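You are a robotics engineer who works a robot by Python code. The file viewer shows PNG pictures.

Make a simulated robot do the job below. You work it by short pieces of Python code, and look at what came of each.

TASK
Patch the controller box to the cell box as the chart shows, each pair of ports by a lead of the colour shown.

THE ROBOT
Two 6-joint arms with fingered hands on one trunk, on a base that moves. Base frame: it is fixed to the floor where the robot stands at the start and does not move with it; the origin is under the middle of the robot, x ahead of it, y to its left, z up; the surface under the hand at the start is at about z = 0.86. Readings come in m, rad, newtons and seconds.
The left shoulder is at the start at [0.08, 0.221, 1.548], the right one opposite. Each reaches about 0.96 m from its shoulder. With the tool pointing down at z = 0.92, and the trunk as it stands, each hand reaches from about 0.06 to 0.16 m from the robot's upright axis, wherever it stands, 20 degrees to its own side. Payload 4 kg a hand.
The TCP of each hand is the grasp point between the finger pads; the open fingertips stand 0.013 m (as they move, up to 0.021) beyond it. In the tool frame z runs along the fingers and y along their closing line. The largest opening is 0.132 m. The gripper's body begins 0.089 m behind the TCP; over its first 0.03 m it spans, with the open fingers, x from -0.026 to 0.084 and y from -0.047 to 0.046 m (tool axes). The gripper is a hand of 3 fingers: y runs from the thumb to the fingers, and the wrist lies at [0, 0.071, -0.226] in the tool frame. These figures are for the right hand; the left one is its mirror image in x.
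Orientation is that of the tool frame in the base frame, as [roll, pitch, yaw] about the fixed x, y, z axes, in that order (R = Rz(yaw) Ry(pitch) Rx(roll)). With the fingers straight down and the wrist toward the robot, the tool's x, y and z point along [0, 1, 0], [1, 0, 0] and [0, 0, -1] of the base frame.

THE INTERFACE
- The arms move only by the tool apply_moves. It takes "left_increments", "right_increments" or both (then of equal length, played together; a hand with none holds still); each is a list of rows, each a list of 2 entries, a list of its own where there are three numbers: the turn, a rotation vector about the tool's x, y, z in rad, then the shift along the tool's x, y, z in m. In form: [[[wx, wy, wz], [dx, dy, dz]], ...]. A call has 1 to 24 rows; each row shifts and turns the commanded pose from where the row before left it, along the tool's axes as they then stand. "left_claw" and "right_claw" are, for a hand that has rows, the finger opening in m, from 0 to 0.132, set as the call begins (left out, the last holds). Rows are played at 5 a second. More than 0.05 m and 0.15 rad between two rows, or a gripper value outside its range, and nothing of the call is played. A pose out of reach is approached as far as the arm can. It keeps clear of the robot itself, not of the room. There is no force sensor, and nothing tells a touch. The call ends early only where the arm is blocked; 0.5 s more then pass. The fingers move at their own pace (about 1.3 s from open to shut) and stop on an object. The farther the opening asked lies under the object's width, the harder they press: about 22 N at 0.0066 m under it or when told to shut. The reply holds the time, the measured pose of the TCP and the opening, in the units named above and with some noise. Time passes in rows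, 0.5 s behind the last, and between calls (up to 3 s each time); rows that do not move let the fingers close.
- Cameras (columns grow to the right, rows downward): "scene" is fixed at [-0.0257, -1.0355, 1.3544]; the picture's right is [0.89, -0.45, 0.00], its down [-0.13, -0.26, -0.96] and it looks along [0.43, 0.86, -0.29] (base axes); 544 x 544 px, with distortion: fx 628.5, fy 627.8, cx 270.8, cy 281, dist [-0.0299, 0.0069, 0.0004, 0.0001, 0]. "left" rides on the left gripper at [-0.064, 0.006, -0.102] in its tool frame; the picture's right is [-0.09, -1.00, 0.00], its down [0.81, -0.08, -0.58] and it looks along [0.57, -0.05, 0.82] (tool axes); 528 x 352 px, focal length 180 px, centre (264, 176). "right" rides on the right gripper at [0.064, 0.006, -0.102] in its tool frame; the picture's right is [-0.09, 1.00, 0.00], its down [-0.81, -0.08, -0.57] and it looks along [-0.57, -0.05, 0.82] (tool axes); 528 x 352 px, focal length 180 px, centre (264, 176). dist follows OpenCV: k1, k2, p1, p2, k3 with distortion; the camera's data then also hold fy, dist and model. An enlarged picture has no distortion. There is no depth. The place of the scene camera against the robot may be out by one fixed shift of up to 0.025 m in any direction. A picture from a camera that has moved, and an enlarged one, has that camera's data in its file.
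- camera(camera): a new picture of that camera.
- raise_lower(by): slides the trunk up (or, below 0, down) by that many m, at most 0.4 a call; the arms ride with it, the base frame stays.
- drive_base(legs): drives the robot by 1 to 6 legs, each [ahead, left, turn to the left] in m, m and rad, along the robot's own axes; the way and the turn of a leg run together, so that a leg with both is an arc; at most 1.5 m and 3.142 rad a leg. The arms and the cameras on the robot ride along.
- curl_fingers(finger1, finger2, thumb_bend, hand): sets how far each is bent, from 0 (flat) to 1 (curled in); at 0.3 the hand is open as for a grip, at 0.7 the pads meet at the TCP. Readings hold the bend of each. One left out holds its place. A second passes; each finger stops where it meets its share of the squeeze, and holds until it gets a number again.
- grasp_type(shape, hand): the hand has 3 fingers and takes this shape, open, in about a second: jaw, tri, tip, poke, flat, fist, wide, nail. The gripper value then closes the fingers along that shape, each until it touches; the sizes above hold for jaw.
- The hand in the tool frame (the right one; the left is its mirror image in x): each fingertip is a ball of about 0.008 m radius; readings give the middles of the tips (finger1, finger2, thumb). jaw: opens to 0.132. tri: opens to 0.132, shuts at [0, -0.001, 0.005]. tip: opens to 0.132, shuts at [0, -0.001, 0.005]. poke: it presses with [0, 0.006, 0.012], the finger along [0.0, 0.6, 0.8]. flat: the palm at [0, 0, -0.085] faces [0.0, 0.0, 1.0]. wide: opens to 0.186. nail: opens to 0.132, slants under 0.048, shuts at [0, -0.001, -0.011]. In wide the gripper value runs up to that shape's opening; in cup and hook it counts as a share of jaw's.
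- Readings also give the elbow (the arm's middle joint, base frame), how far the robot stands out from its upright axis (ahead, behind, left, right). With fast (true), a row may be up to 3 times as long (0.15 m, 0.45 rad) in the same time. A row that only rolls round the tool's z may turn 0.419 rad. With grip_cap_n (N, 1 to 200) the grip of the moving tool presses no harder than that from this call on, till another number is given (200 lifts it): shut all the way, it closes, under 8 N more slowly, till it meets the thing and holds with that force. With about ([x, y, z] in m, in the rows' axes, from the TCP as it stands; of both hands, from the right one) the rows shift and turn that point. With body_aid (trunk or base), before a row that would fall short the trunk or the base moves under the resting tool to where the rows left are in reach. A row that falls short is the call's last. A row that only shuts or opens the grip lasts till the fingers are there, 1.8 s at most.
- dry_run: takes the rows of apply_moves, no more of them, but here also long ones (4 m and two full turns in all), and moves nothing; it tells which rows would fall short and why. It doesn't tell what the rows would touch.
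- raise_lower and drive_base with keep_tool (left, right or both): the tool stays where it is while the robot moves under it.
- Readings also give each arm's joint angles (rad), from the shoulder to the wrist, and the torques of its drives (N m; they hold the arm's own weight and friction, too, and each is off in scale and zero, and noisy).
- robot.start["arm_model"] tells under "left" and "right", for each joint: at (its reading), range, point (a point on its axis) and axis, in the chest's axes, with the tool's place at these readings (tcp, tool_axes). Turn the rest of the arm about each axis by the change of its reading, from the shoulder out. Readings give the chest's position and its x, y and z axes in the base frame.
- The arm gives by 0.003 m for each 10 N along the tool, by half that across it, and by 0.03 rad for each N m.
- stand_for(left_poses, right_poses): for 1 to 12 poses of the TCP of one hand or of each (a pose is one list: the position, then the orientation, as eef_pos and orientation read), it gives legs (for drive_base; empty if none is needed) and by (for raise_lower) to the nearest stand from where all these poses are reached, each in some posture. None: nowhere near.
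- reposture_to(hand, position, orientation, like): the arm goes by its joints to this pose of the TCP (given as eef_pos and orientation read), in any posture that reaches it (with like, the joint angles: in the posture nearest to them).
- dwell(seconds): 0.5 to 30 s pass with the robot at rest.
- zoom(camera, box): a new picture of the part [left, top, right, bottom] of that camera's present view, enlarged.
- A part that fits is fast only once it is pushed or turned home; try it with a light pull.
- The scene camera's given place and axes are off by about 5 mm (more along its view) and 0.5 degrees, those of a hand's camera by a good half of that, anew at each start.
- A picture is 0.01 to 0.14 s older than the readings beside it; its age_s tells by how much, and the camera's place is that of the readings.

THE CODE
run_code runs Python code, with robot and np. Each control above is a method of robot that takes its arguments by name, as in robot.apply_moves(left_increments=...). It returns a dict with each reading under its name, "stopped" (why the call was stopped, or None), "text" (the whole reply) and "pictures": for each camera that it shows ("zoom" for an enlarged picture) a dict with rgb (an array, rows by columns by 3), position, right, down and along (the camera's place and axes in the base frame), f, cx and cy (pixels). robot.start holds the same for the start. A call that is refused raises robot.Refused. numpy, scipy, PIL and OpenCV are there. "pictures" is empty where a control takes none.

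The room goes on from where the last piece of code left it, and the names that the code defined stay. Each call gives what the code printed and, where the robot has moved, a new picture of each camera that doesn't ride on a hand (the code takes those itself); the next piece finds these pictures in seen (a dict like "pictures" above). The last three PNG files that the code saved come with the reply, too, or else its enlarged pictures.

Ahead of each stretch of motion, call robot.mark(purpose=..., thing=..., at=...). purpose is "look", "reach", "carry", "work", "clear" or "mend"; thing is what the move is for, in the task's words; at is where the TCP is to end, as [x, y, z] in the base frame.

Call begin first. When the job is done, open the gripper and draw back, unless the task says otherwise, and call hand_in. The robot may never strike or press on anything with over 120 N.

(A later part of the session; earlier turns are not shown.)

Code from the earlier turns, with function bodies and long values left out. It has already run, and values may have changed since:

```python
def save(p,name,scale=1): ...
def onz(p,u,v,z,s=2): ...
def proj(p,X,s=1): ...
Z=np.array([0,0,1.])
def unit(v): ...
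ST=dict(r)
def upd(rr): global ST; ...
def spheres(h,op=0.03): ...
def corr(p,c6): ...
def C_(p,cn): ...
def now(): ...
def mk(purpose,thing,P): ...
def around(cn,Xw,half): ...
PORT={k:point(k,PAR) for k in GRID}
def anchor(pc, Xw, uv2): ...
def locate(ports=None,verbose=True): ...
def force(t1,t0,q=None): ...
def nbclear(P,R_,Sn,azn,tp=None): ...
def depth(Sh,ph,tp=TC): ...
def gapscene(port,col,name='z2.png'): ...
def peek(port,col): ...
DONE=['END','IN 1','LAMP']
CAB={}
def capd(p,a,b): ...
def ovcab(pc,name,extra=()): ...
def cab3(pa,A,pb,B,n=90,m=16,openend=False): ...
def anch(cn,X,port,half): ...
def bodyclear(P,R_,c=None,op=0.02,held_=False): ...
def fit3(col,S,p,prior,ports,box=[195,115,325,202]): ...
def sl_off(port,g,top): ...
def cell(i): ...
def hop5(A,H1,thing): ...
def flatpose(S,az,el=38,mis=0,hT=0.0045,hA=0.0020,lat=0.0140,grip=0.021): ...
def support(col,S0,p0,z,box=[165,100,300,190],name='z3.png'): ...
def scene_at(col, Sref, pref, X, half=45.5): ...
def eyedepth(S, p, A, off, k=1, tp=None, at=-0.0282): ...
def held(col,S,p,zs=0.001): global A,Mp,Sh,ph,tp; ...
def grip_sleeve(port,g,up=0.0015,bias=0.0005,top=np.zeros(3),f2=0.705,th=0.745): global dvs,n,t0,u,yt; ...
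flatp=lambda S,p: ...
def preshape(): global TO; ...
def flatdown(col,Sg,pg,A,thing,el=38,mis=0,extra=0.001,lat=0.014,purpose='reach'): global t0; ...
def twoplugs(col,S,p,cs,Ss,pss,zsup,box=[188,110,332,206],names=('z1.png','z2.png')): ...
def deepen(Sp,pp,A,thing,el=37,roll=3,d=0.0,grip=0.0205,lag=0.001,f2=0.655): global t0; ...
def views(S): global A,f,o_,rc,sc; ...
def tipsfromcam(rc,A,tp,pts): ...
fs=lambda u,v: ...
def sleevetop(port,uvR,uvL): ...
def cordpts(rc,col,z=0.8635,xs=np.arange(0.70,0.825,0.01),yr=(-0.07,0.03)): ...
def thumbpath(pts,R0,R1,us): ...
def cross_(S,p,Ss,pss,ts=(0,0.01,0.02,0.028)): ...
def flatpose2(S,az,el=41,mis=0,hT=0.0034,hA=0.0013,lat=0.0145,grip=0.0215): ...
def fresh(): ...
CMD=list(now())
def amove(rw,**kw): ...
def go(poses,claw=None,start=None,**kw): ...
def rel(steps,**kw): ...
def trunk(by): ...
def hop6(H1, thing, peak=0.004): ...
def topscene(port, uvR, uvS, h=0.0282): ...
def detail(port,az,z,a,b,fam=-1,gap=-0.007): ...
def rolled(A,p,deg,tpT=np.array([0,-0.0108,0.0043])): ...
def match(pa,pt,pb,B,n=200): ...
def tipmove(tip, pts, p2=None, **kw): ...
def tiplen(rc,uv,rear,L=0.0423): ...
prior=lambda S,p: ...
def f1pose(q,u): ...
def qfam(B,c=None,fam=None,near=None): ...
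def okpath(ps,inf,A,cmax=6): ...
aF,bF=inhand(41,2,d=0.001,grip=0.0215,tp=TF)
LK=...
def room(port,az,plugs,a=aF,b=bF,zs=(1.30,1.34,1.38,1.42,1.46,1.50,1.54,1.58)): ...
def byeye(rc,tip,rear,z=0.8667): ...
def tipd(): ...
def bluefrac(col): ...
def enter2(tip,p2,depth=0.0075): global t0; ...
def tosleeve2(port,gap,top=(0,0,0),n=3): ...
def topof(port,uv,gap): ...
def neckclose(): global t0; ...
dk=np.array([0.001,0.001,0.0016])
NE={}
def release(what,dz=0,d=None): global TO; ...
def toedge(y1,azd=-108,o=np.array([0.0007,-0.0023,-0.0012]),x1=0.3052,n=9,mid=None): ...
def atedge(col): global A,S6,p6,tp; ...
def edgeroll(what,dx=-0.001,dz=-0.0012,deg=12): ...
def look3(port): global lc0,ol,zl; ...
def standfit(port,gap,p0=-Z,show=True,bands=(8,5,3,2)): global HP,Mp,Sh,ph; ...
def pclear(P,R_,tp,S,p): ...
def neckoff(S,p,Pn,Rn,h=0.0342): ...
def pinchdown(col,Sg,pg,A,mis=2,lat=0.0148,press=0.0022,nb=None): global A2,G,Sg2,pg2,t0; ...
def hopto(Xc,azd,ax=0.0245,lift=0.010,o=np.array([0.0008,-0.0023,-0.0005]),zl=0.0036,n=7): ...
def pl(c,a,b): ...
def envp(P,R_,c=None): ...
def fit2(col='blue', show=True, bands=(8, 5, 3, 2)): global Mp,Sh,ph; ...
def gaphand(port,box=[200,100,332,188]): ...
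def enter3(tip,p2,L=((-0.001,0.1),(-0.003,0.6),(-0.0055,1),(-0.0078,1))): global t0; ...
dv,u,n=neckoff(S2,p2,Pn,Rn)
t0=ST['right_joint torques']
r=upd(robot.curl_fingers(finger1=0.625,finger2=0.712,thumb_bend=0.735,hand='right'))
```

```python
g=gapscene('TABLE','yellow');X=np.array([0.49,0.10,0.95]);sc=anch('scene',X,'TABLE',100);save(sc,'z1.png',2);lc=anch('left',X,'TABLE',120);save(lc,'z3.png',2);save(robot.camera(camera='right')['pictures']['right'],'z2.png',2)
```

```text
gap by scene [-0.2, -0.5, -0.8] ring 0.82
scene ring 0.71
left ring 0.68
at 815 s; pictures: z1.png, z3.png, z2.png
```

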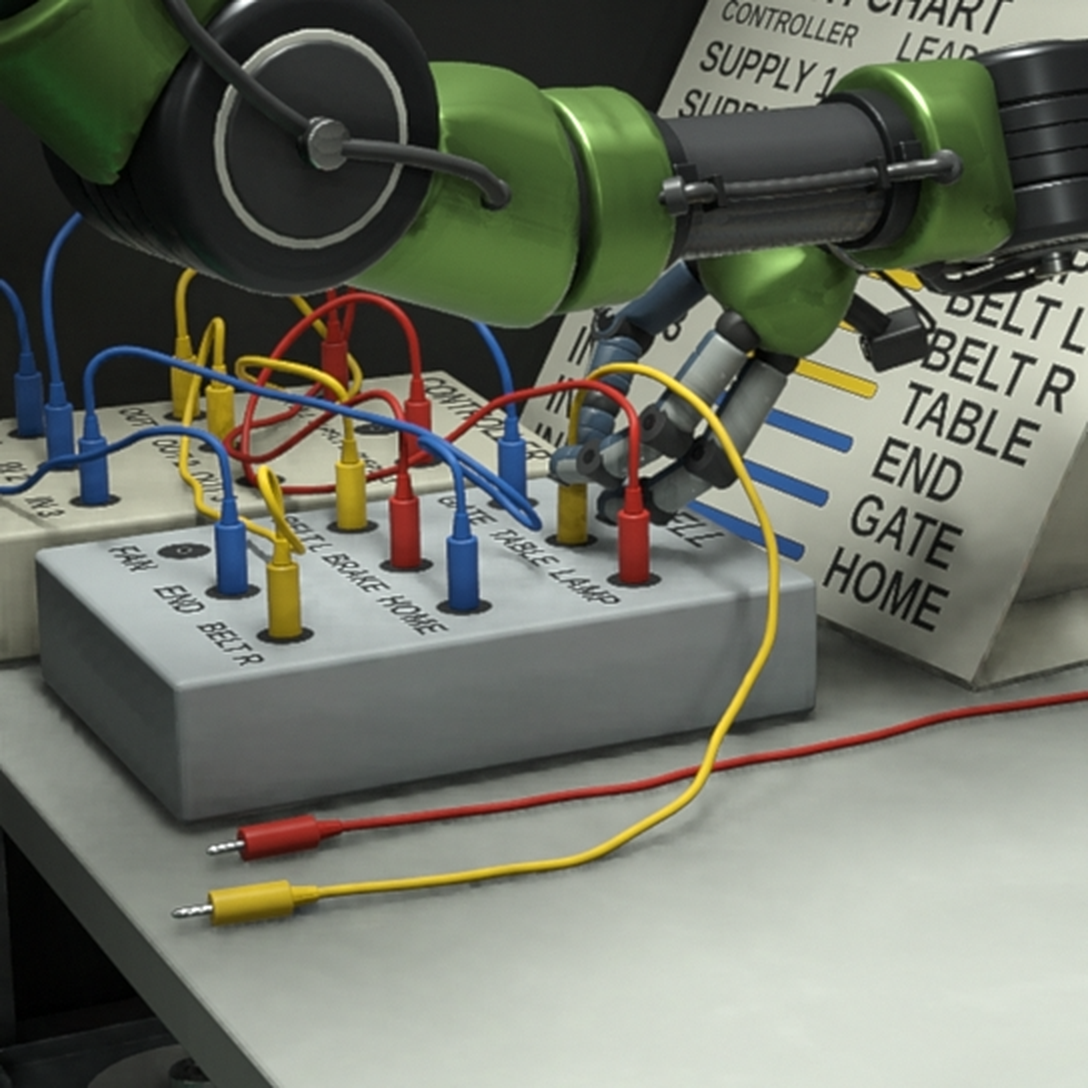

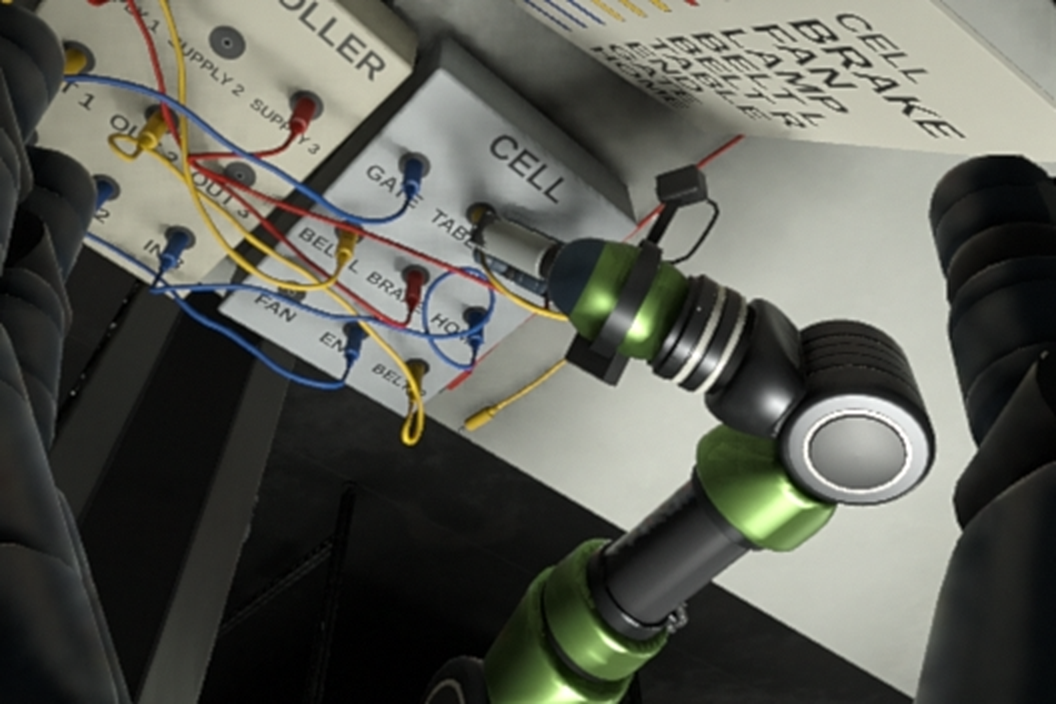

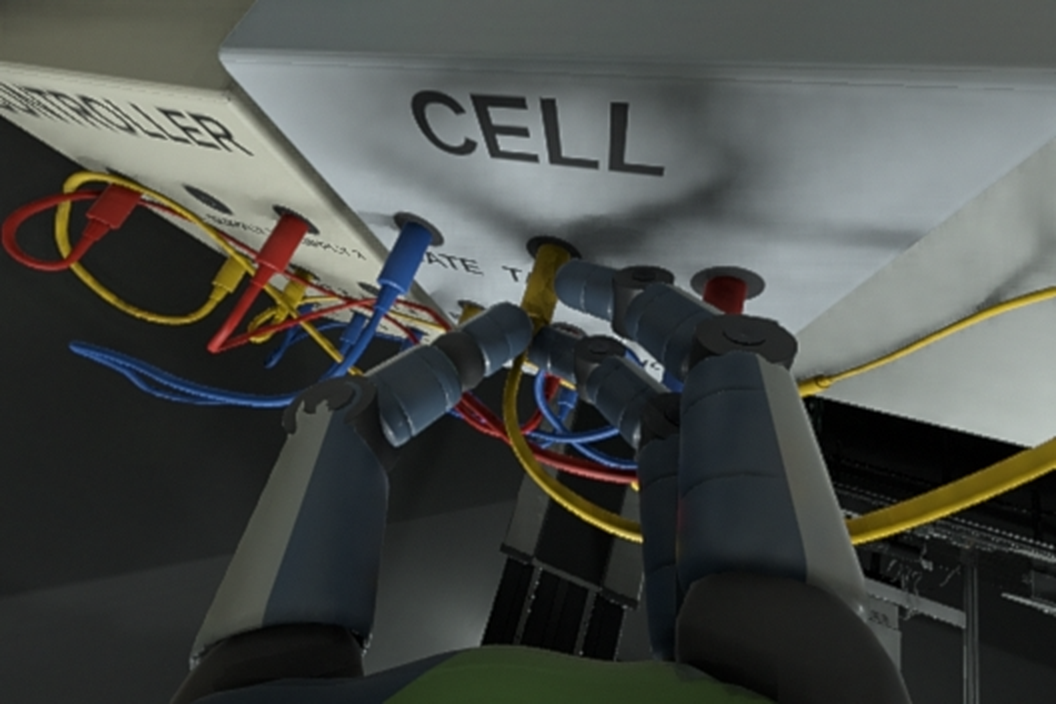

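```python
rcw=C_(robot.camera(camera='right')['pictures']['right'],'right')
Ps=[(577,420),(578,400),(592,372),(625,366),(680,392),(730,450),(765,520),(776,590),(768,650),(735,710),(708,765)]
Pr=[(522,350),(510,400),(522,450),(570,500),(640,533),(750,540),(850,532),(950,500),(1056,455)]
cy=cab3(sc,Ps,rcw,Pr,m=10,openend=True);print(np.round((cy-PORT['TABLE'])*1e3).tolist())
print(np.round([onz(sc,*q,z) for q,z in[((690,795),0.8635),((640,828),0.8627),((585,857),0.8627),((500,873),0.8627),((400,886),0.8645),((320,893),0.8667)]],3).tolist())
rel([[0,0,0.0018],[0,0,0.0015]]);print(force(ST['right_joint torques'],t0))
```

```text
miss 0.7 mm, length 0.147
[[3.0, -1.0, 51.0], [2.0, -9.0, 66.0], [6.0, -20.0, 76.0], [8.0, -35.0, 81.0], [7.0, -51.0, 83.0], [14.0, -65.0, 79.0], [18.0, -79.0, 72.0], [21.0, -93.0, 65.0], [24.0, -105.0, 54.0], [25.0, -117.0, 43.0]]
[[0.52, 0.037, 0.864], [0.49, 0.018, 0.863], [0.46, 0.002, 0.863], [0.427, 0.003, 0.863], [0.389, 0.004, 0.864], [0.36, 0.006, 0.867]]
t 815.3 None moved [-0.3428  0.6504  0.0614] asked [0.  0.  3.3] to CMD [-1.9 -3.7 -2.8] [[0.012, 0.0214, 0.0057], [-0.012, 0.0094, 0.0054], [0.0001, -0.0019, -0.0003]] [0.62, 0.69, 0.78]
[-0.4682  0.4014  4.8807]
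at 815 s; pictures: scene, 3432_zoom.png, 3434_zoom.png, 3435_zoom.png
```

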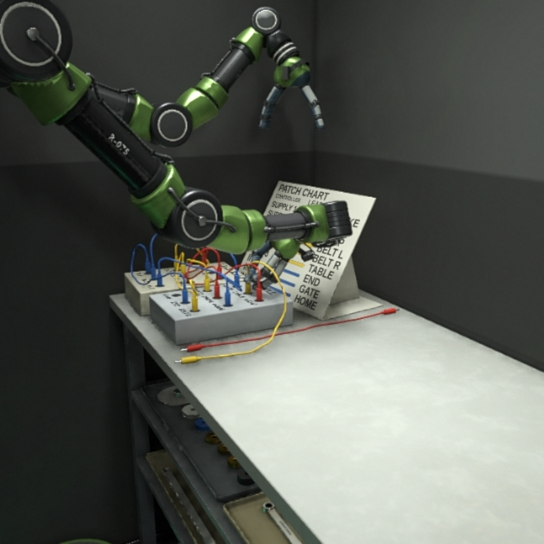

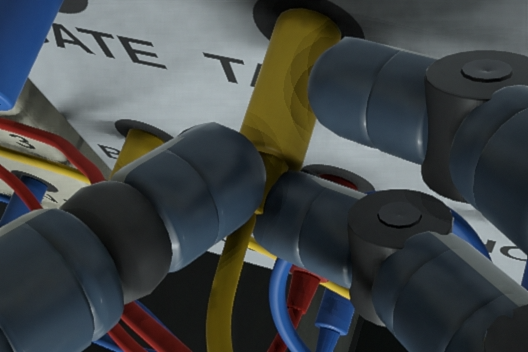

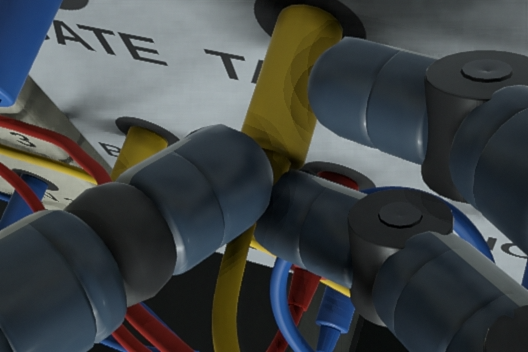

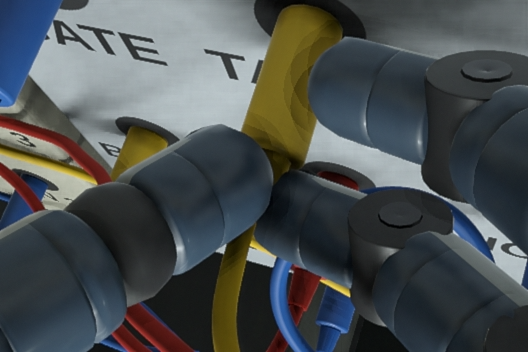

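```python
g=gapscene('TABLE','yellow')
P,R_=now();tipsO=np.array([[0.012,0.021,0.005],[-0.012,0.021,0.0055],[0,-0.0107,0.0043]]);L=np.vstack([tipsO,[c for c,_ in LK][1:]]);Lr=np.r_[0.0084,0.0084,0.0092,[r_ for _,r_ in LK][1:]]
red=np.array(CAB['red8'])[-7:]
for d_ in[unit(-R_[:,2]+[0,0,0.1]),unit([0.8,-0.45,0.4]),unit([0.9,-0.25,0.35]),unit([0.9,-0.35,0.2]),unit([0.9,-0.1,0.4])]:
    o=[]
    for s in(0,0.01,0.02,0.03,0.04,0.05):
        X=P+d_*s+L@R_.T;f=lambda c:int((np.min([capd(X,c[i],c[i+1]) for i in range(len(c)-1)],0)-0.002-Lr).min()*1e3);o.append((f(cy),f(red),int((capd(X,PORT['LAMP'],PORT['LAMP']+[0,0,0.034])-0.006-Lr).min()*1e3)))
    print(np.round(d_,2),o,envp(P+d_*0.05,R_))
```

```text
gap by scene [-0.3, -0.5, -0.7] ring 0.81
[ 0.52 -0.34  0.78] [(5, 4, 14), (1, 3, 13), (2, -1, 16), (8, 0, 22), (5, 2, 28), (3, 9, 34)] (0.19, 0.83, 'chart 50 (8) back 152')
[ 0.8  -0.45  0.4 ] [(5, 4, 14), (4, 7, 12), (7, 6, 13), (14, 10, 17), (21, 15, 22), (21, 20, 27)] (0.23, 0.6, 'chart 29 (8) back 139')
[ 0.9  -0.25  0.35] [(5, 4, 14), (6, 8, 13), (11, 10, 16), (18, 15, 22), (26, 21, 29), (30, 27, 35)] (0.26, 0.49, 'chart 23 (8) back 134')
[ 0.91 -0.35  0.2 ] [(5, 4, 14), (6, 9, 12), (11, 10, 14), (18, 15, 18), (25, 22, 25), (33, 29, 31)] (0.27, 0.42, 'chart 19 (8) back 133')
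[ 0.91 -0.1   0.4 ] [(5, 4, 14), (6, 8, 15), (12, 10, 19), (16, 15, 25), (22, 21, 33), (28, 28, 41)] (0.27, 0.49, 'chart 24 (8) back 133')
at 815 s; pictures: z2.png
```

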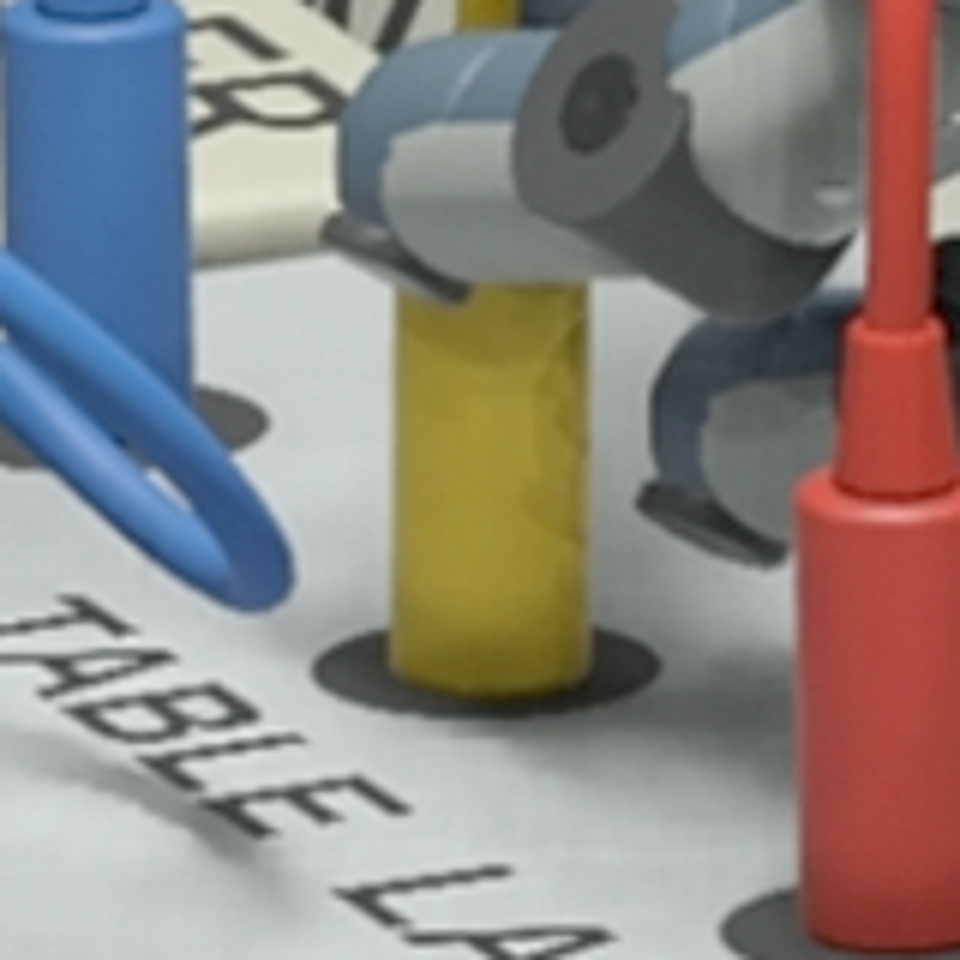

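```python
DONE.append('TABLE');release('yellow plug in TABLE',1.54-ST['chest position'][2],d=[0.85,-0.32,0.42])
```

```text
[[0.012, 0.0214, 0.0057], [-0.0123, 0.0216, 0.0052], [-0.0005, -0.0123, 0.0045]]
t 817.7 None moved [ 33.7261 -18.9602  16.5686] asked [ 34.5017 -16.0938  17.2088] to CMD [-1.3 -4.6 -0.1] [[0.012, 0.0214, 0.0057], [-0.0123, 0.0216, 0.0052], [-0.0002, -0.0108, 0.004]] [0.62, 0.62, 0.69]
819.8 None [0.0066, 0.1701, 1.5397] to CMD [-0.8 -2.6 -1. ] [[0.012, 0.0214, 0.0057], [-0.0123, 0.0216, 0.0052], [-0.0002, -0.0108, 0.004]]
at 820 s; pictures: scene, 3443_zoom.png, 3444_zoom.png, 3446_zoom.png
```

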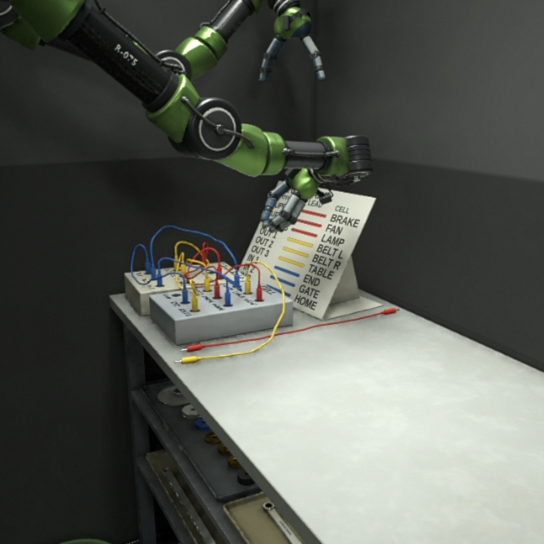

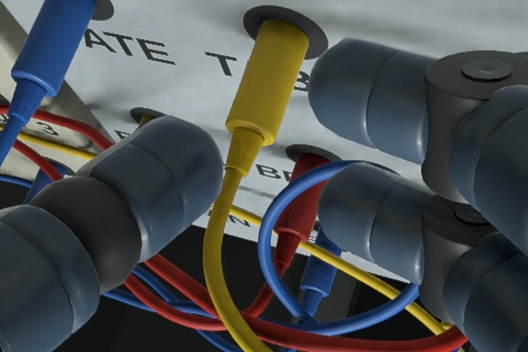

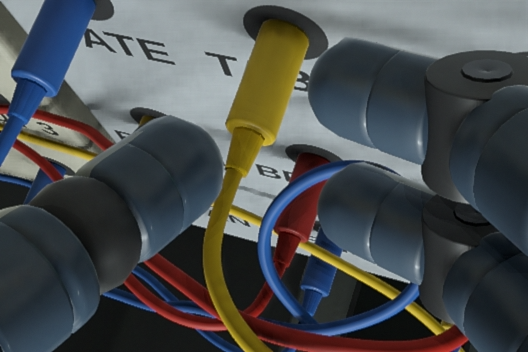

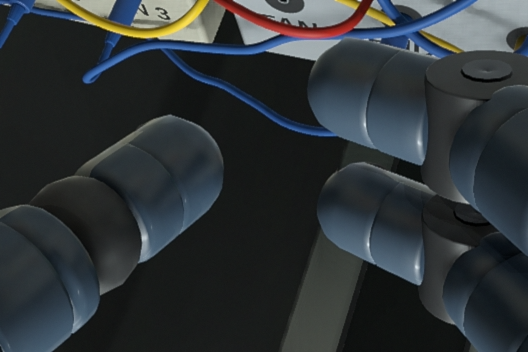

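```python
scn=C_(around('scene',np.array([0.36,0.02,0.87]),55),'scene');save(scn,'z1.png',2)
X=np.array([0.46,0.32,0.95]);sct=anch('scene',X,'FAN',50);ovcab(sct,'z2.png');lct=anch('left',X,'SUPPLY 2',48);ovcab(lct,'z3.png')
```

```text
scene ring 1.0
left ring None
at 820 s; pictures: z1.png, z2.png, z3.png
```

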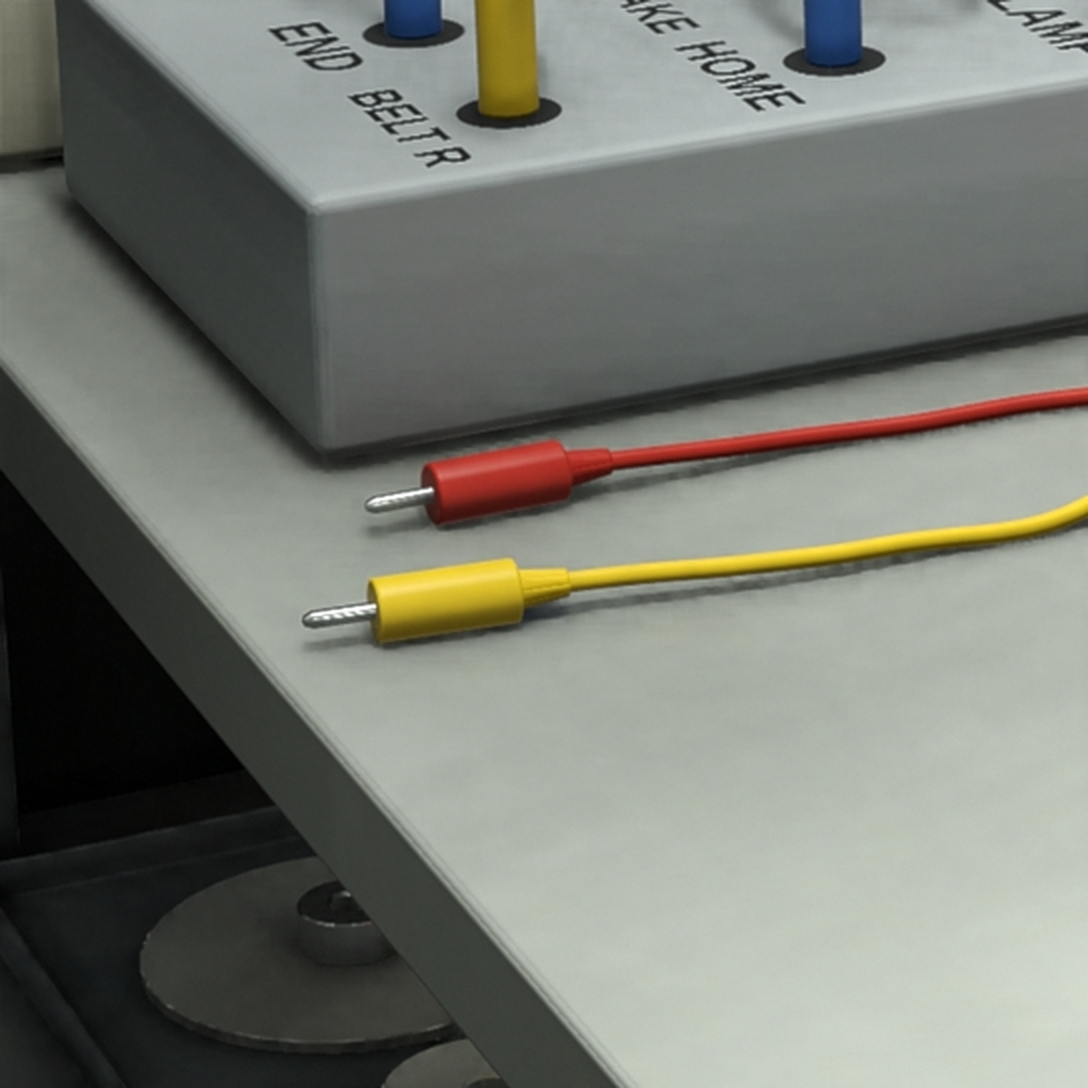

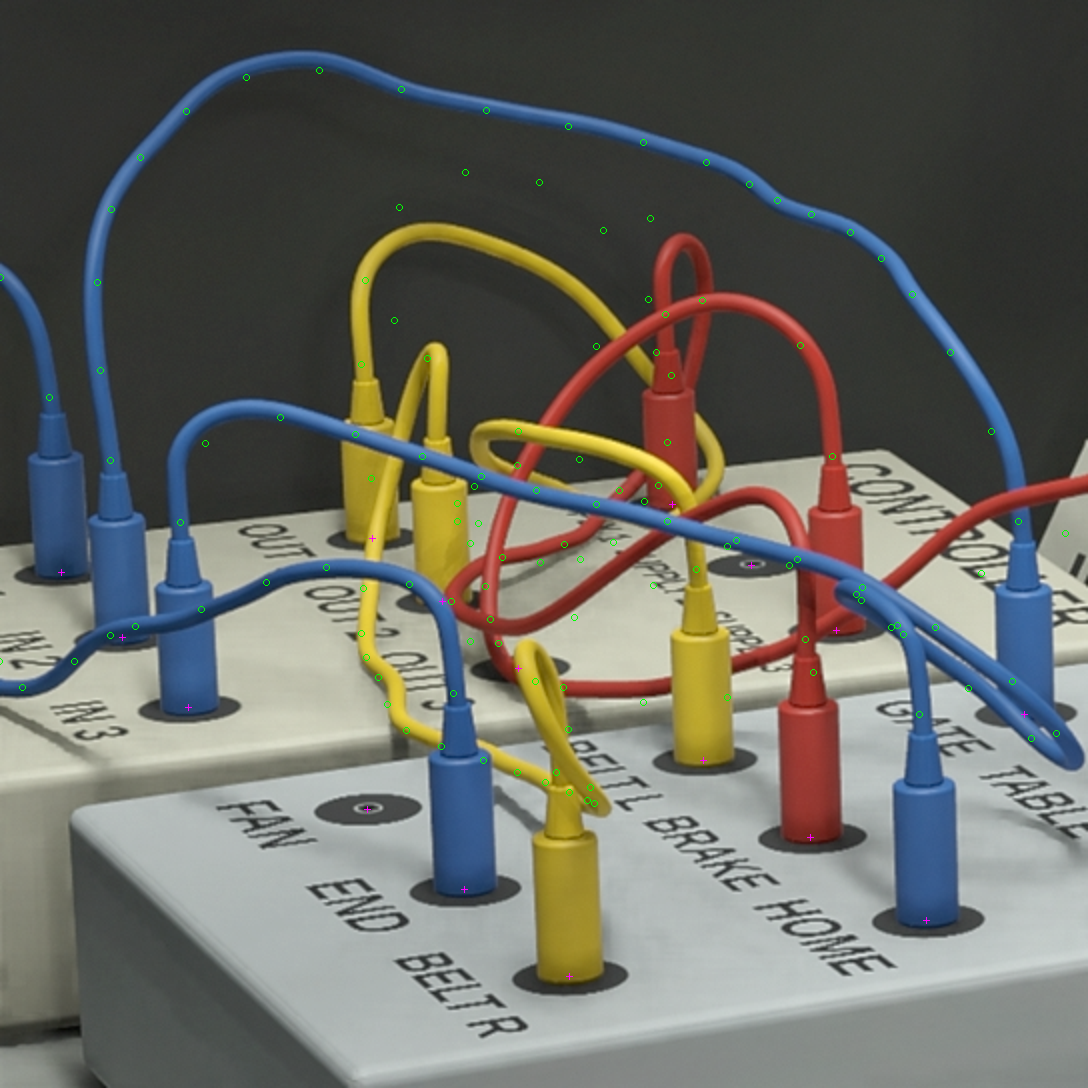

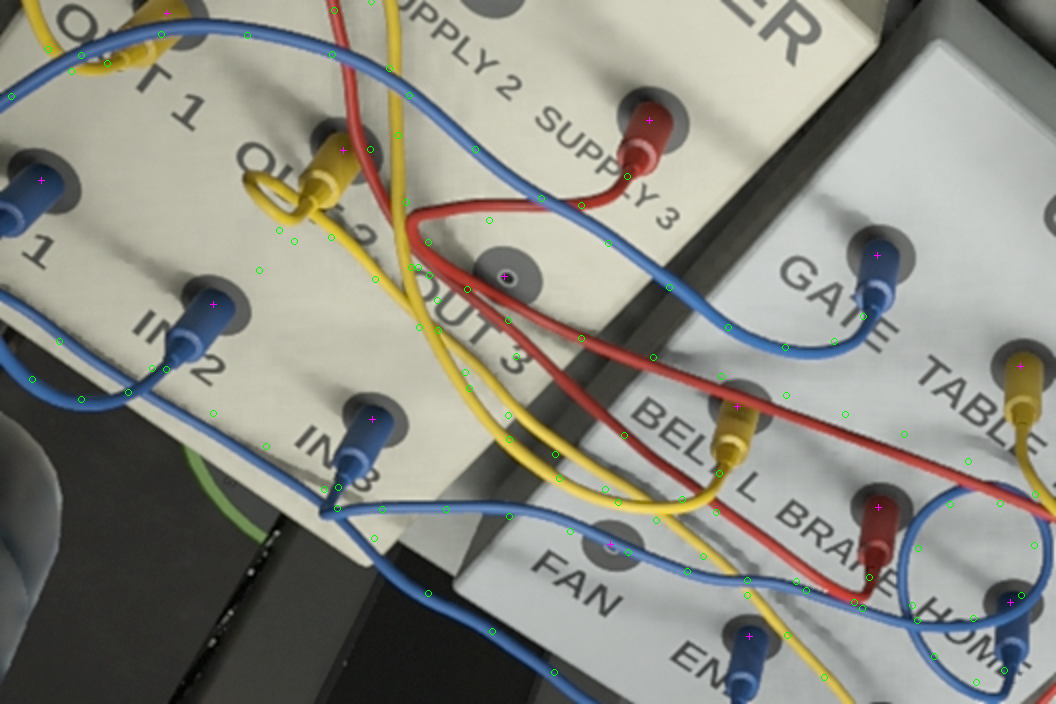

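```python
for nm,t_,r_ in[('y1',(304,619),(568,581)),('r0',(366,506),(611,460))]:
    S_,p_,L=byeye(scn,t_,r_,0.865);NE[nm]=(S_+dk,np.arctan2(p_[1],p_[0]));print(nm,np.round(S_+dk,4),round(np.degrees(NE[nm][1]),1),round(L,4))
Sn,azn=NE['y1']
for mis in(0,5):
    G=flatpose(Sn,azn+np.radians(mis),41,0,hT=0.0036,hA=0.0022,lat=0.0145,grip=0.0215);print(mis,nbclear(*G,*NE['r0'])[0],bodyclear(*G))
CAB['y1']=np.vstack([cy,[[0.56,0.06,0.925],[0.54,0.048,0.885],[0.52,0.037,0.864]]])
c6,zw=locate();rcw=C_(robot.camera(camera='right')['pictures']['right'],'right');print(proj(rcw,PORT['OUT 3']))
rct=corr(C_(around('right',PORT['OUT 3']+[0,0,0.02],50),'right'),c6);ovcab(rct,'z1.png')
lct=anch('left',PORT['OUT 3']+[0,0,0.02],'OUT 3',44);ovcab(lct,'z3.png')
```

```text
y1 [0.3248 0.0164 0.8666] 173.5 0.0515
r0 [0.3537 0.066  0.8666] -179.6 0.0521
0 13.3 ([-0.27, 0.21, 0.0, 1.06, -0.48, -1.91, -1.98], 0.1, {'table': 0, 'cell': 37, 'plugs': 34})
5 12.4 ([-0.3, 0.21, 0.0, 1.06, -0.51, -1.89, -2.03], 0.12, {'table': 0, 'cell': 30, 'plugs': 23})
ports [] [0. 0. 0. 0. 0. 0.] res 0.0
[222.9405  89.2736]
left ring 0.92
at 820 s; pictures: z1.png, z3.png
```

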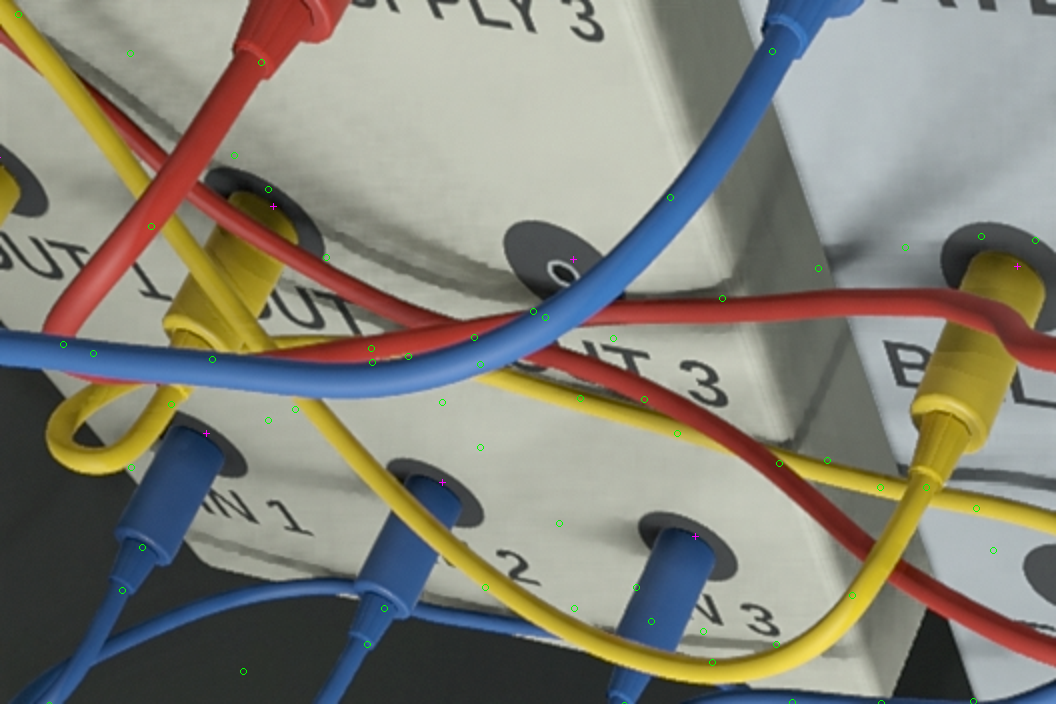

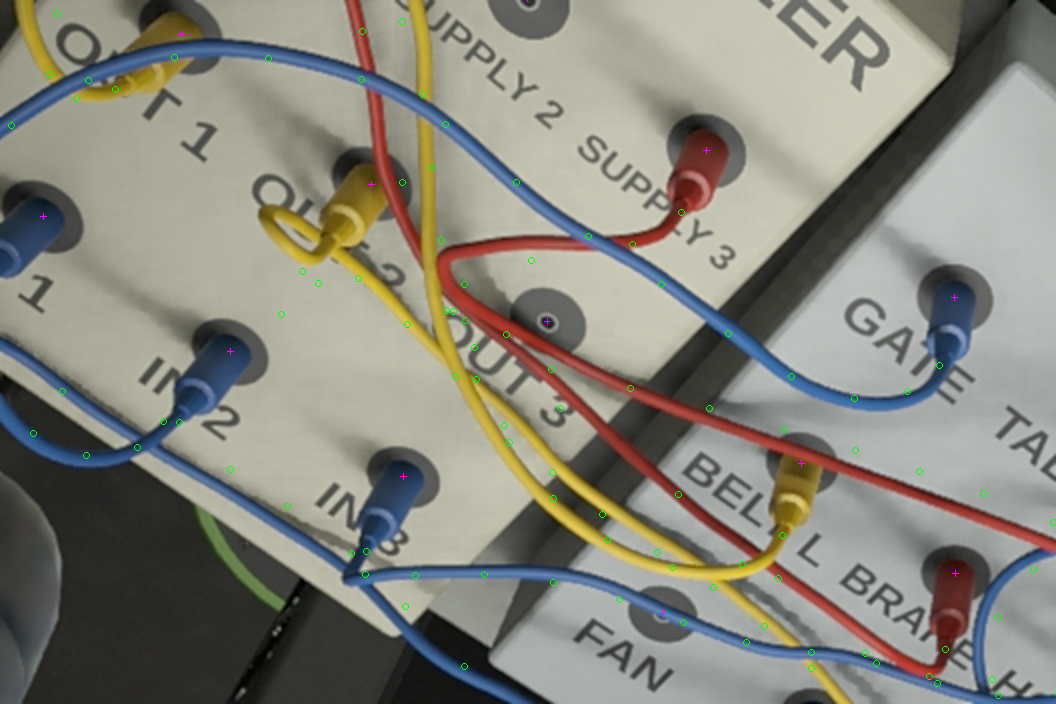

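```python
H=PORT['OUT 3']
c8=cab3(sct,[(833,462),(828,400),(803,342),(760,308),(710,300),(650,322),(590,368),(545,425),(515,485),(495,560),(488,610),(497,655),(530,680),(580,689),(660,687),(735,664),(805,634),(880,590),(950,528),(1020,497),(1088,485)],lct,[(683,208),(665,230),(630,243),(560,243),(500,246),(455,254),(443,270),(455,297),(490,322),(540,347),(620,385),(710,420),(800,452),(900,490),(1000,528)],n=110,m=22,openend=True)
c4=cab3(sct,[(640,478),(615,503),(590,530),(545,548),(490,563),(458,585),(452,605),(475,622),(515,627),(560,612),(620,570),(670,530),(720,502),(760,494),(790,512),(803,560),(806,650)][::-1],lct,[(352,0),(370,70),(380,150),(400,210),(430,270),(470,320),(520,355),(570,400),(640,465),(710,520),(780,572),(860,635),(920,670),(942,660),(946,640)][::-1],n=110,m=20,openend=True)
c6_=cab3(sct,[(698,585),(695,520),(670,478),(620,450),(560,435),(505,426),(480,437),(485,457),(520,475),(570,492),(640,505),(700,500),(717,465),(700,420)],lct,[(785,530),(765,562),(700,573),(620,548),(555,495),(500,435),(455,360),(435,290),(428,200),(428,100),(417,0)],n=110,m=18,openend=True)
for c_ in(c8,c4,c6_): print(np.round((c_-H)*1e3).astype(int).tolist())
rca=anchor(rct,H,(565,273));ovcab(rca,'z1.png',extra=[c8,c4,c6_]);ovcab(sct,'z2.png',extra=[c8,c4,c6_])
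for k in('r4','yel6','y5'): print(k,np.round((np.array(CAB[k])-H)*1e3).astype(int).tolist())
```

```text
miss 0.5 mm, length 0.311
miss 0.3 mm, length 0.282
miss 0.3 mm, length 0.218
[[74, -4, 42], [72, -1, 56], [68, 7, 67], [60, 19, 72], [49, 27, 69], [37, 33, 61], [26, 33, 51], [16, 30, 41], [8, 23, 31], [1, 15, 20], [-4, 5, 10], [-5, -8, 4], [-2, -23, 3], [3, -36, 5], [8, -50, 8], [15, -62, 12], [22, -74, 17], [30, -85, 24], [38, -95, 32], [46, -104, 40], [55, -111, 50], [63, -121, 57]]
[[11, -142, 41], [13, -139, 55], [14, -128, 64], [13, -113, 64], [10, -99, 60], [7, -86, 53], [3, -75, 45], [-2, -63, 36], [-6, -51, 29], [-8, -38, 22], [-8, -24, 17], [-8, -10, 14], [-8, 5, 11], [-7, 19, 11], [-2, 33, 10], [4, 46, 8], [13, 58, 7], [24, 68, 6], [35, 78, 4], [46, 88, 3]]
[[11, -83, 40], [11, -81, 52], [6, -75, 61], [-1, -65, 65], [-5, -53, 65], [-8, -40, 64], [-8, -28, 62], [-7, -15, 59], [-6, -3, 54], [-4, 8, 49], [1, 19, 44], [7, 29, 39], [15, 37, 34], [24, 45, 28], [33, 53, 24], [43, 60, 19], [52, 68, 15], [62, 76, 12]]
r4 [[11, -143, 42], [9, -140, 57], [3, -121, 57], [-2, -91, 42], [-7, -56, 27], [-12, -16, 17], [-9, 19, 12], [11, 54, 4], [41, 84, 3], [66, 114, 6], [86, 139, 32], [83, 132, 67], [80, 116, 47]]
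yel6 [[11, -83, 42], [6, -76, 59], [-6, -61, 62], [-13, -44, 58], [-17, -26, 50], [-15, -8, 41], [-10, 8, 33], [-2, 23, 23], [10, 37, 15], [24, 50, 9], [38, 63, 5], [51, 77, 3], [64, 91, 9], [75, 104, 19], [82, 117, 32], [80, 127, 48], [72, 133, 65], [57, 135, 77], [38, 134, 82], [20, 130, 76], [9, 125, 61], [6, 121, 42]]
y5 [[-63, -203, 41], [-68, -205, 60], [-64, -211, 52], [-56, -201, 36], [-50, -184, 27], [-44, -166, 22], [-41, -147, 18], [-39, -127, 14], [-38, -107, 11], [-39, -88, 8], [-41, -68, 6], [-42, -48, 4], [-39, -28, 5], [-35, -9, 5], [-31, 11, 4], [-26, 30, 4], [-19, 48, 9], [-14, 56, 32], [-6, 59, 67], [2, 61, 57]]
at 820 s; pictures: z1.png, z2.png
```

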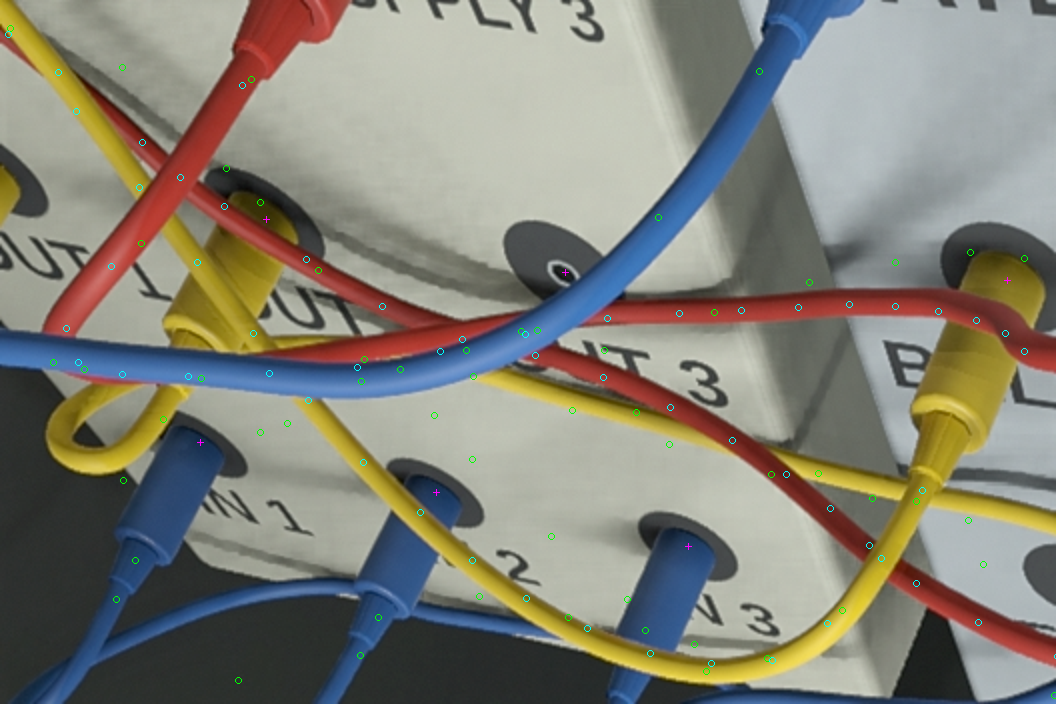

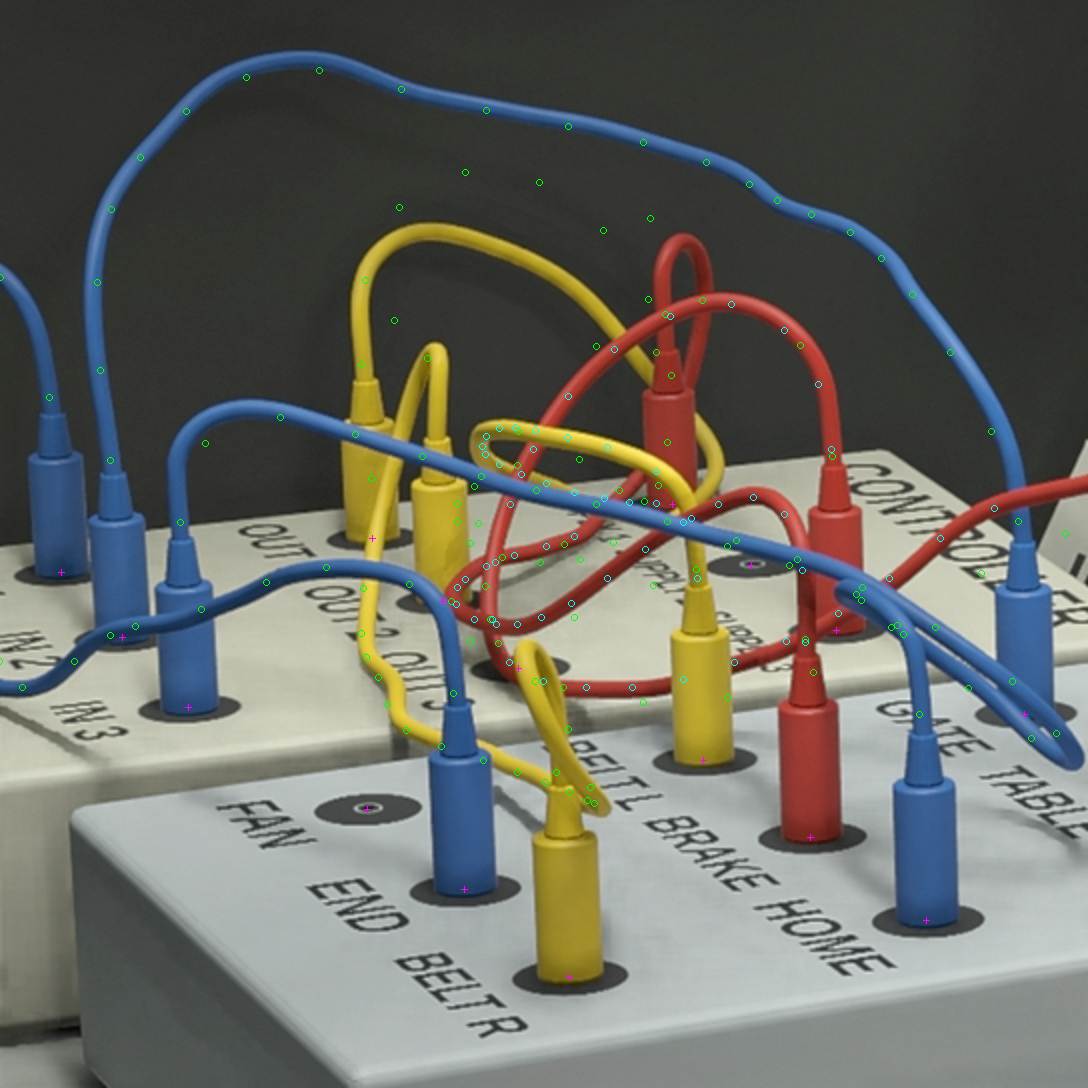

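```python
o8=np.array(CAB['red8']);CAB['red8']=np.vstack([c8,o8[-3:]+[-0.004,0,0]]);CAB['r4']=np.vstack([c4,np.array(CAB['r4'])[-4:]]);CAB['yel6']=np.vstack([c6_,np.array(CAB['yel6'])[-10:]])
print(aF,bF,np.round(depth(aF,bF),1));c_,r_=spheres('right',0.02);print(np.round(c_,3).tolist(),r_)
for az in(-135,-125,-115,-105):
    print(room('OUT 3',az,list(DONE),zs=(1.38,1.42,1.46,1.5,1.54)));detail('OUT 3',az,1.5,aF,bF,fam=-1)
for az in(-105,-95,-45,-38,-30,-22,-15,-8):
    print(room('OUT 3',az,list(DONE),zs=(1.30,1.34,1.38,1.42,1.46,1.5,1.54)));detail('OUT 3',az,1.40,aF,bF,fam=1)
```

```text
[0.0046 0.0085 0.0212] [0.545  0.3676 0.7536] [ 1.1 22.5 41.1]
[[0.012, 0.018, 0.005], [-0.012, 0.018, 0.005], [0.0, -0.018, 0.004], [0.012, 0.029, -0.045], [-0.012, 0.029, -0.045], [0.0, -0.029, -0.045], [0.0, -0.012, -0.122], [0.0, 0.015, -0.125], [0.066, 0.006, -0.107], [0.0, 0.035, -0.18], [0.0, 0.071, -0.226]] [0.009 0.009 0.009 0.014 0.014 0.014 0.038 0.038 0.02  0.042 0.055]
(np.float64(0.4242029659766282), 1.38, 0.65, -1.5, 'IN 3', 4, 208, 158)
-135 0.86 [-1.01, -0.01, 0.0, 1.59, -1.16, -1.03, -1.18] {'red8': [(2, 0), (2, 1)], 'blue1': [(-8, 8)], 'yel6': [(-4, 5)], 'r4': [(-3, 0), (3, 1)], 'b3': [(-6, 4)]}
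(np.float64(0.45971669155526507), 1.38, 0.6, -1.7, 'IN 3', 11, 206, 162)
-125 0.92 [-0.93, -0.06, 0.0, 1.64, -1.07, -0.8, -1.33] {'red8': [(2, 0)], 'blue1': [(-1, 8)], 'yel6': [(0, 5)], 'r4': [(-4, 0)], 'b3': [(3, 3), (-9, 4)]}
(np.float64(0.49579454028603825), 1.38, 0.57, -1.9, 'IN 3', 19, 205, 164)
-115 0.9 [-0.84, -0.08, 0.0, 1.67, -0.88, -0.58, -1.56] {'red8': [(0, 0)], 'r4': [(-6, 0)], 'b3': [(1, 3), (-11, 4)]}
(0.5, 1.38, 0.57, -2.3, 'BRAKE', 21, 203, 167)
-105 0.9 [-0.74, -0.08, 0.0, 1.67, -0.48, -0.4, -2.01] {'red8': [(0, 0)], 'r4': [(-7, 0)], 'b3': [(0, 3), (-12, 4), (-1, 8)]}
(0.5, 1.3, 0.41, -2.3, 'BRAKE', 21, 204, 167)
-105 -
(np.float64(0.4684676460324911), 1.3, 0.4, -2.6, 'BRAKE', 13, 203, 170)
-95 -
(np.float64(0.3973735250056115), 1.34, 0.3, 2.7, 'BELT L', 0, 140, 155)
-45 0.47 [-0.43, 0.3, 0.0, 1.48, 1.13, -1.28, 2.54] {'BELT L': (14, 14), 'red8': [(0, 2)], 'yel6': [(-3, 4), (0, 15)], 'r4': [(0, 1), (3, 12)], 'b2': [(0, 8)]}
(np.float64(0.42834249010609965), 1.3, 0.29, 2.7, 'BELT L', 5, 132, 152)
-38 0.55 [-0.43, 0.37, 0.0, 1.38, 1.17, -1.38, 2.46] {'red8': [(-1, 2)], 'yel6': [(1, 4), (3, 15)], 'r4': [(-1, 1)], 'b2': [(0, 6)]}
(np.float64(0.47346102083090724), 1.3, 0.37, 2.6, 'BELT L', 14, 126, 148)
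-30 0.52 [-0.43, 0.45, 0.0, 1.26, 1.21, -1.48, 2.37] {'red8': [(-4, 2), (1, 13)], 'yel6': [(2, 2)], 'r4': [(-1, 1)], 'b2': [(-2, 6), (-1, 7)]}
(0.5, 1.3, 0.33, 2.5, 'BELT L', 20, 121, 145)
-22 0.42 [-0.44, 0.53, 0.0, 1.12, 1.23, -1.59, 2.27] {'red8': [(-6, 2), (3, 5), (-1, 13)], 'yel6': [(0, 2)], 'r4': [(-1, 1)], 'b2': [(-4, 6), (-6, 7)]}
(0.5, 1.34, 0.28, 2.4, 'SUPPLY 3', 21, 116, 143)
-15 0.34 [-0.46, 0.61, 0.0, 0.99, 1.23, -1.67, 2.19] {'red8': [(-7, 2), (1, 5), (-2, 13)], 'yel6': [(0, 2)], 'r4': [(0, 1)], 'b2': [(-5, 6), (-7, 7), (3, 14)]}
(np.float64(0.47377452253943453), 1.46, 0.35, 1.8, 'SUPPLY 3', 14, 103, 140)
-8 0.26 [-0.47, 0.7, 0.0, 0.84, 1.21, -1.75, 2.09] {'SUPPLY 3': (14, 3), 'red8': [(-6, 2), (0, 5), (-2, 13)], 'yel6': [(0, 2), (3, 13)], 'r4': [(0, 1)], 'b2': [(-5, 6), (-8, 7)]}
at 820 s; pictures: none, as the robot has not moved
```

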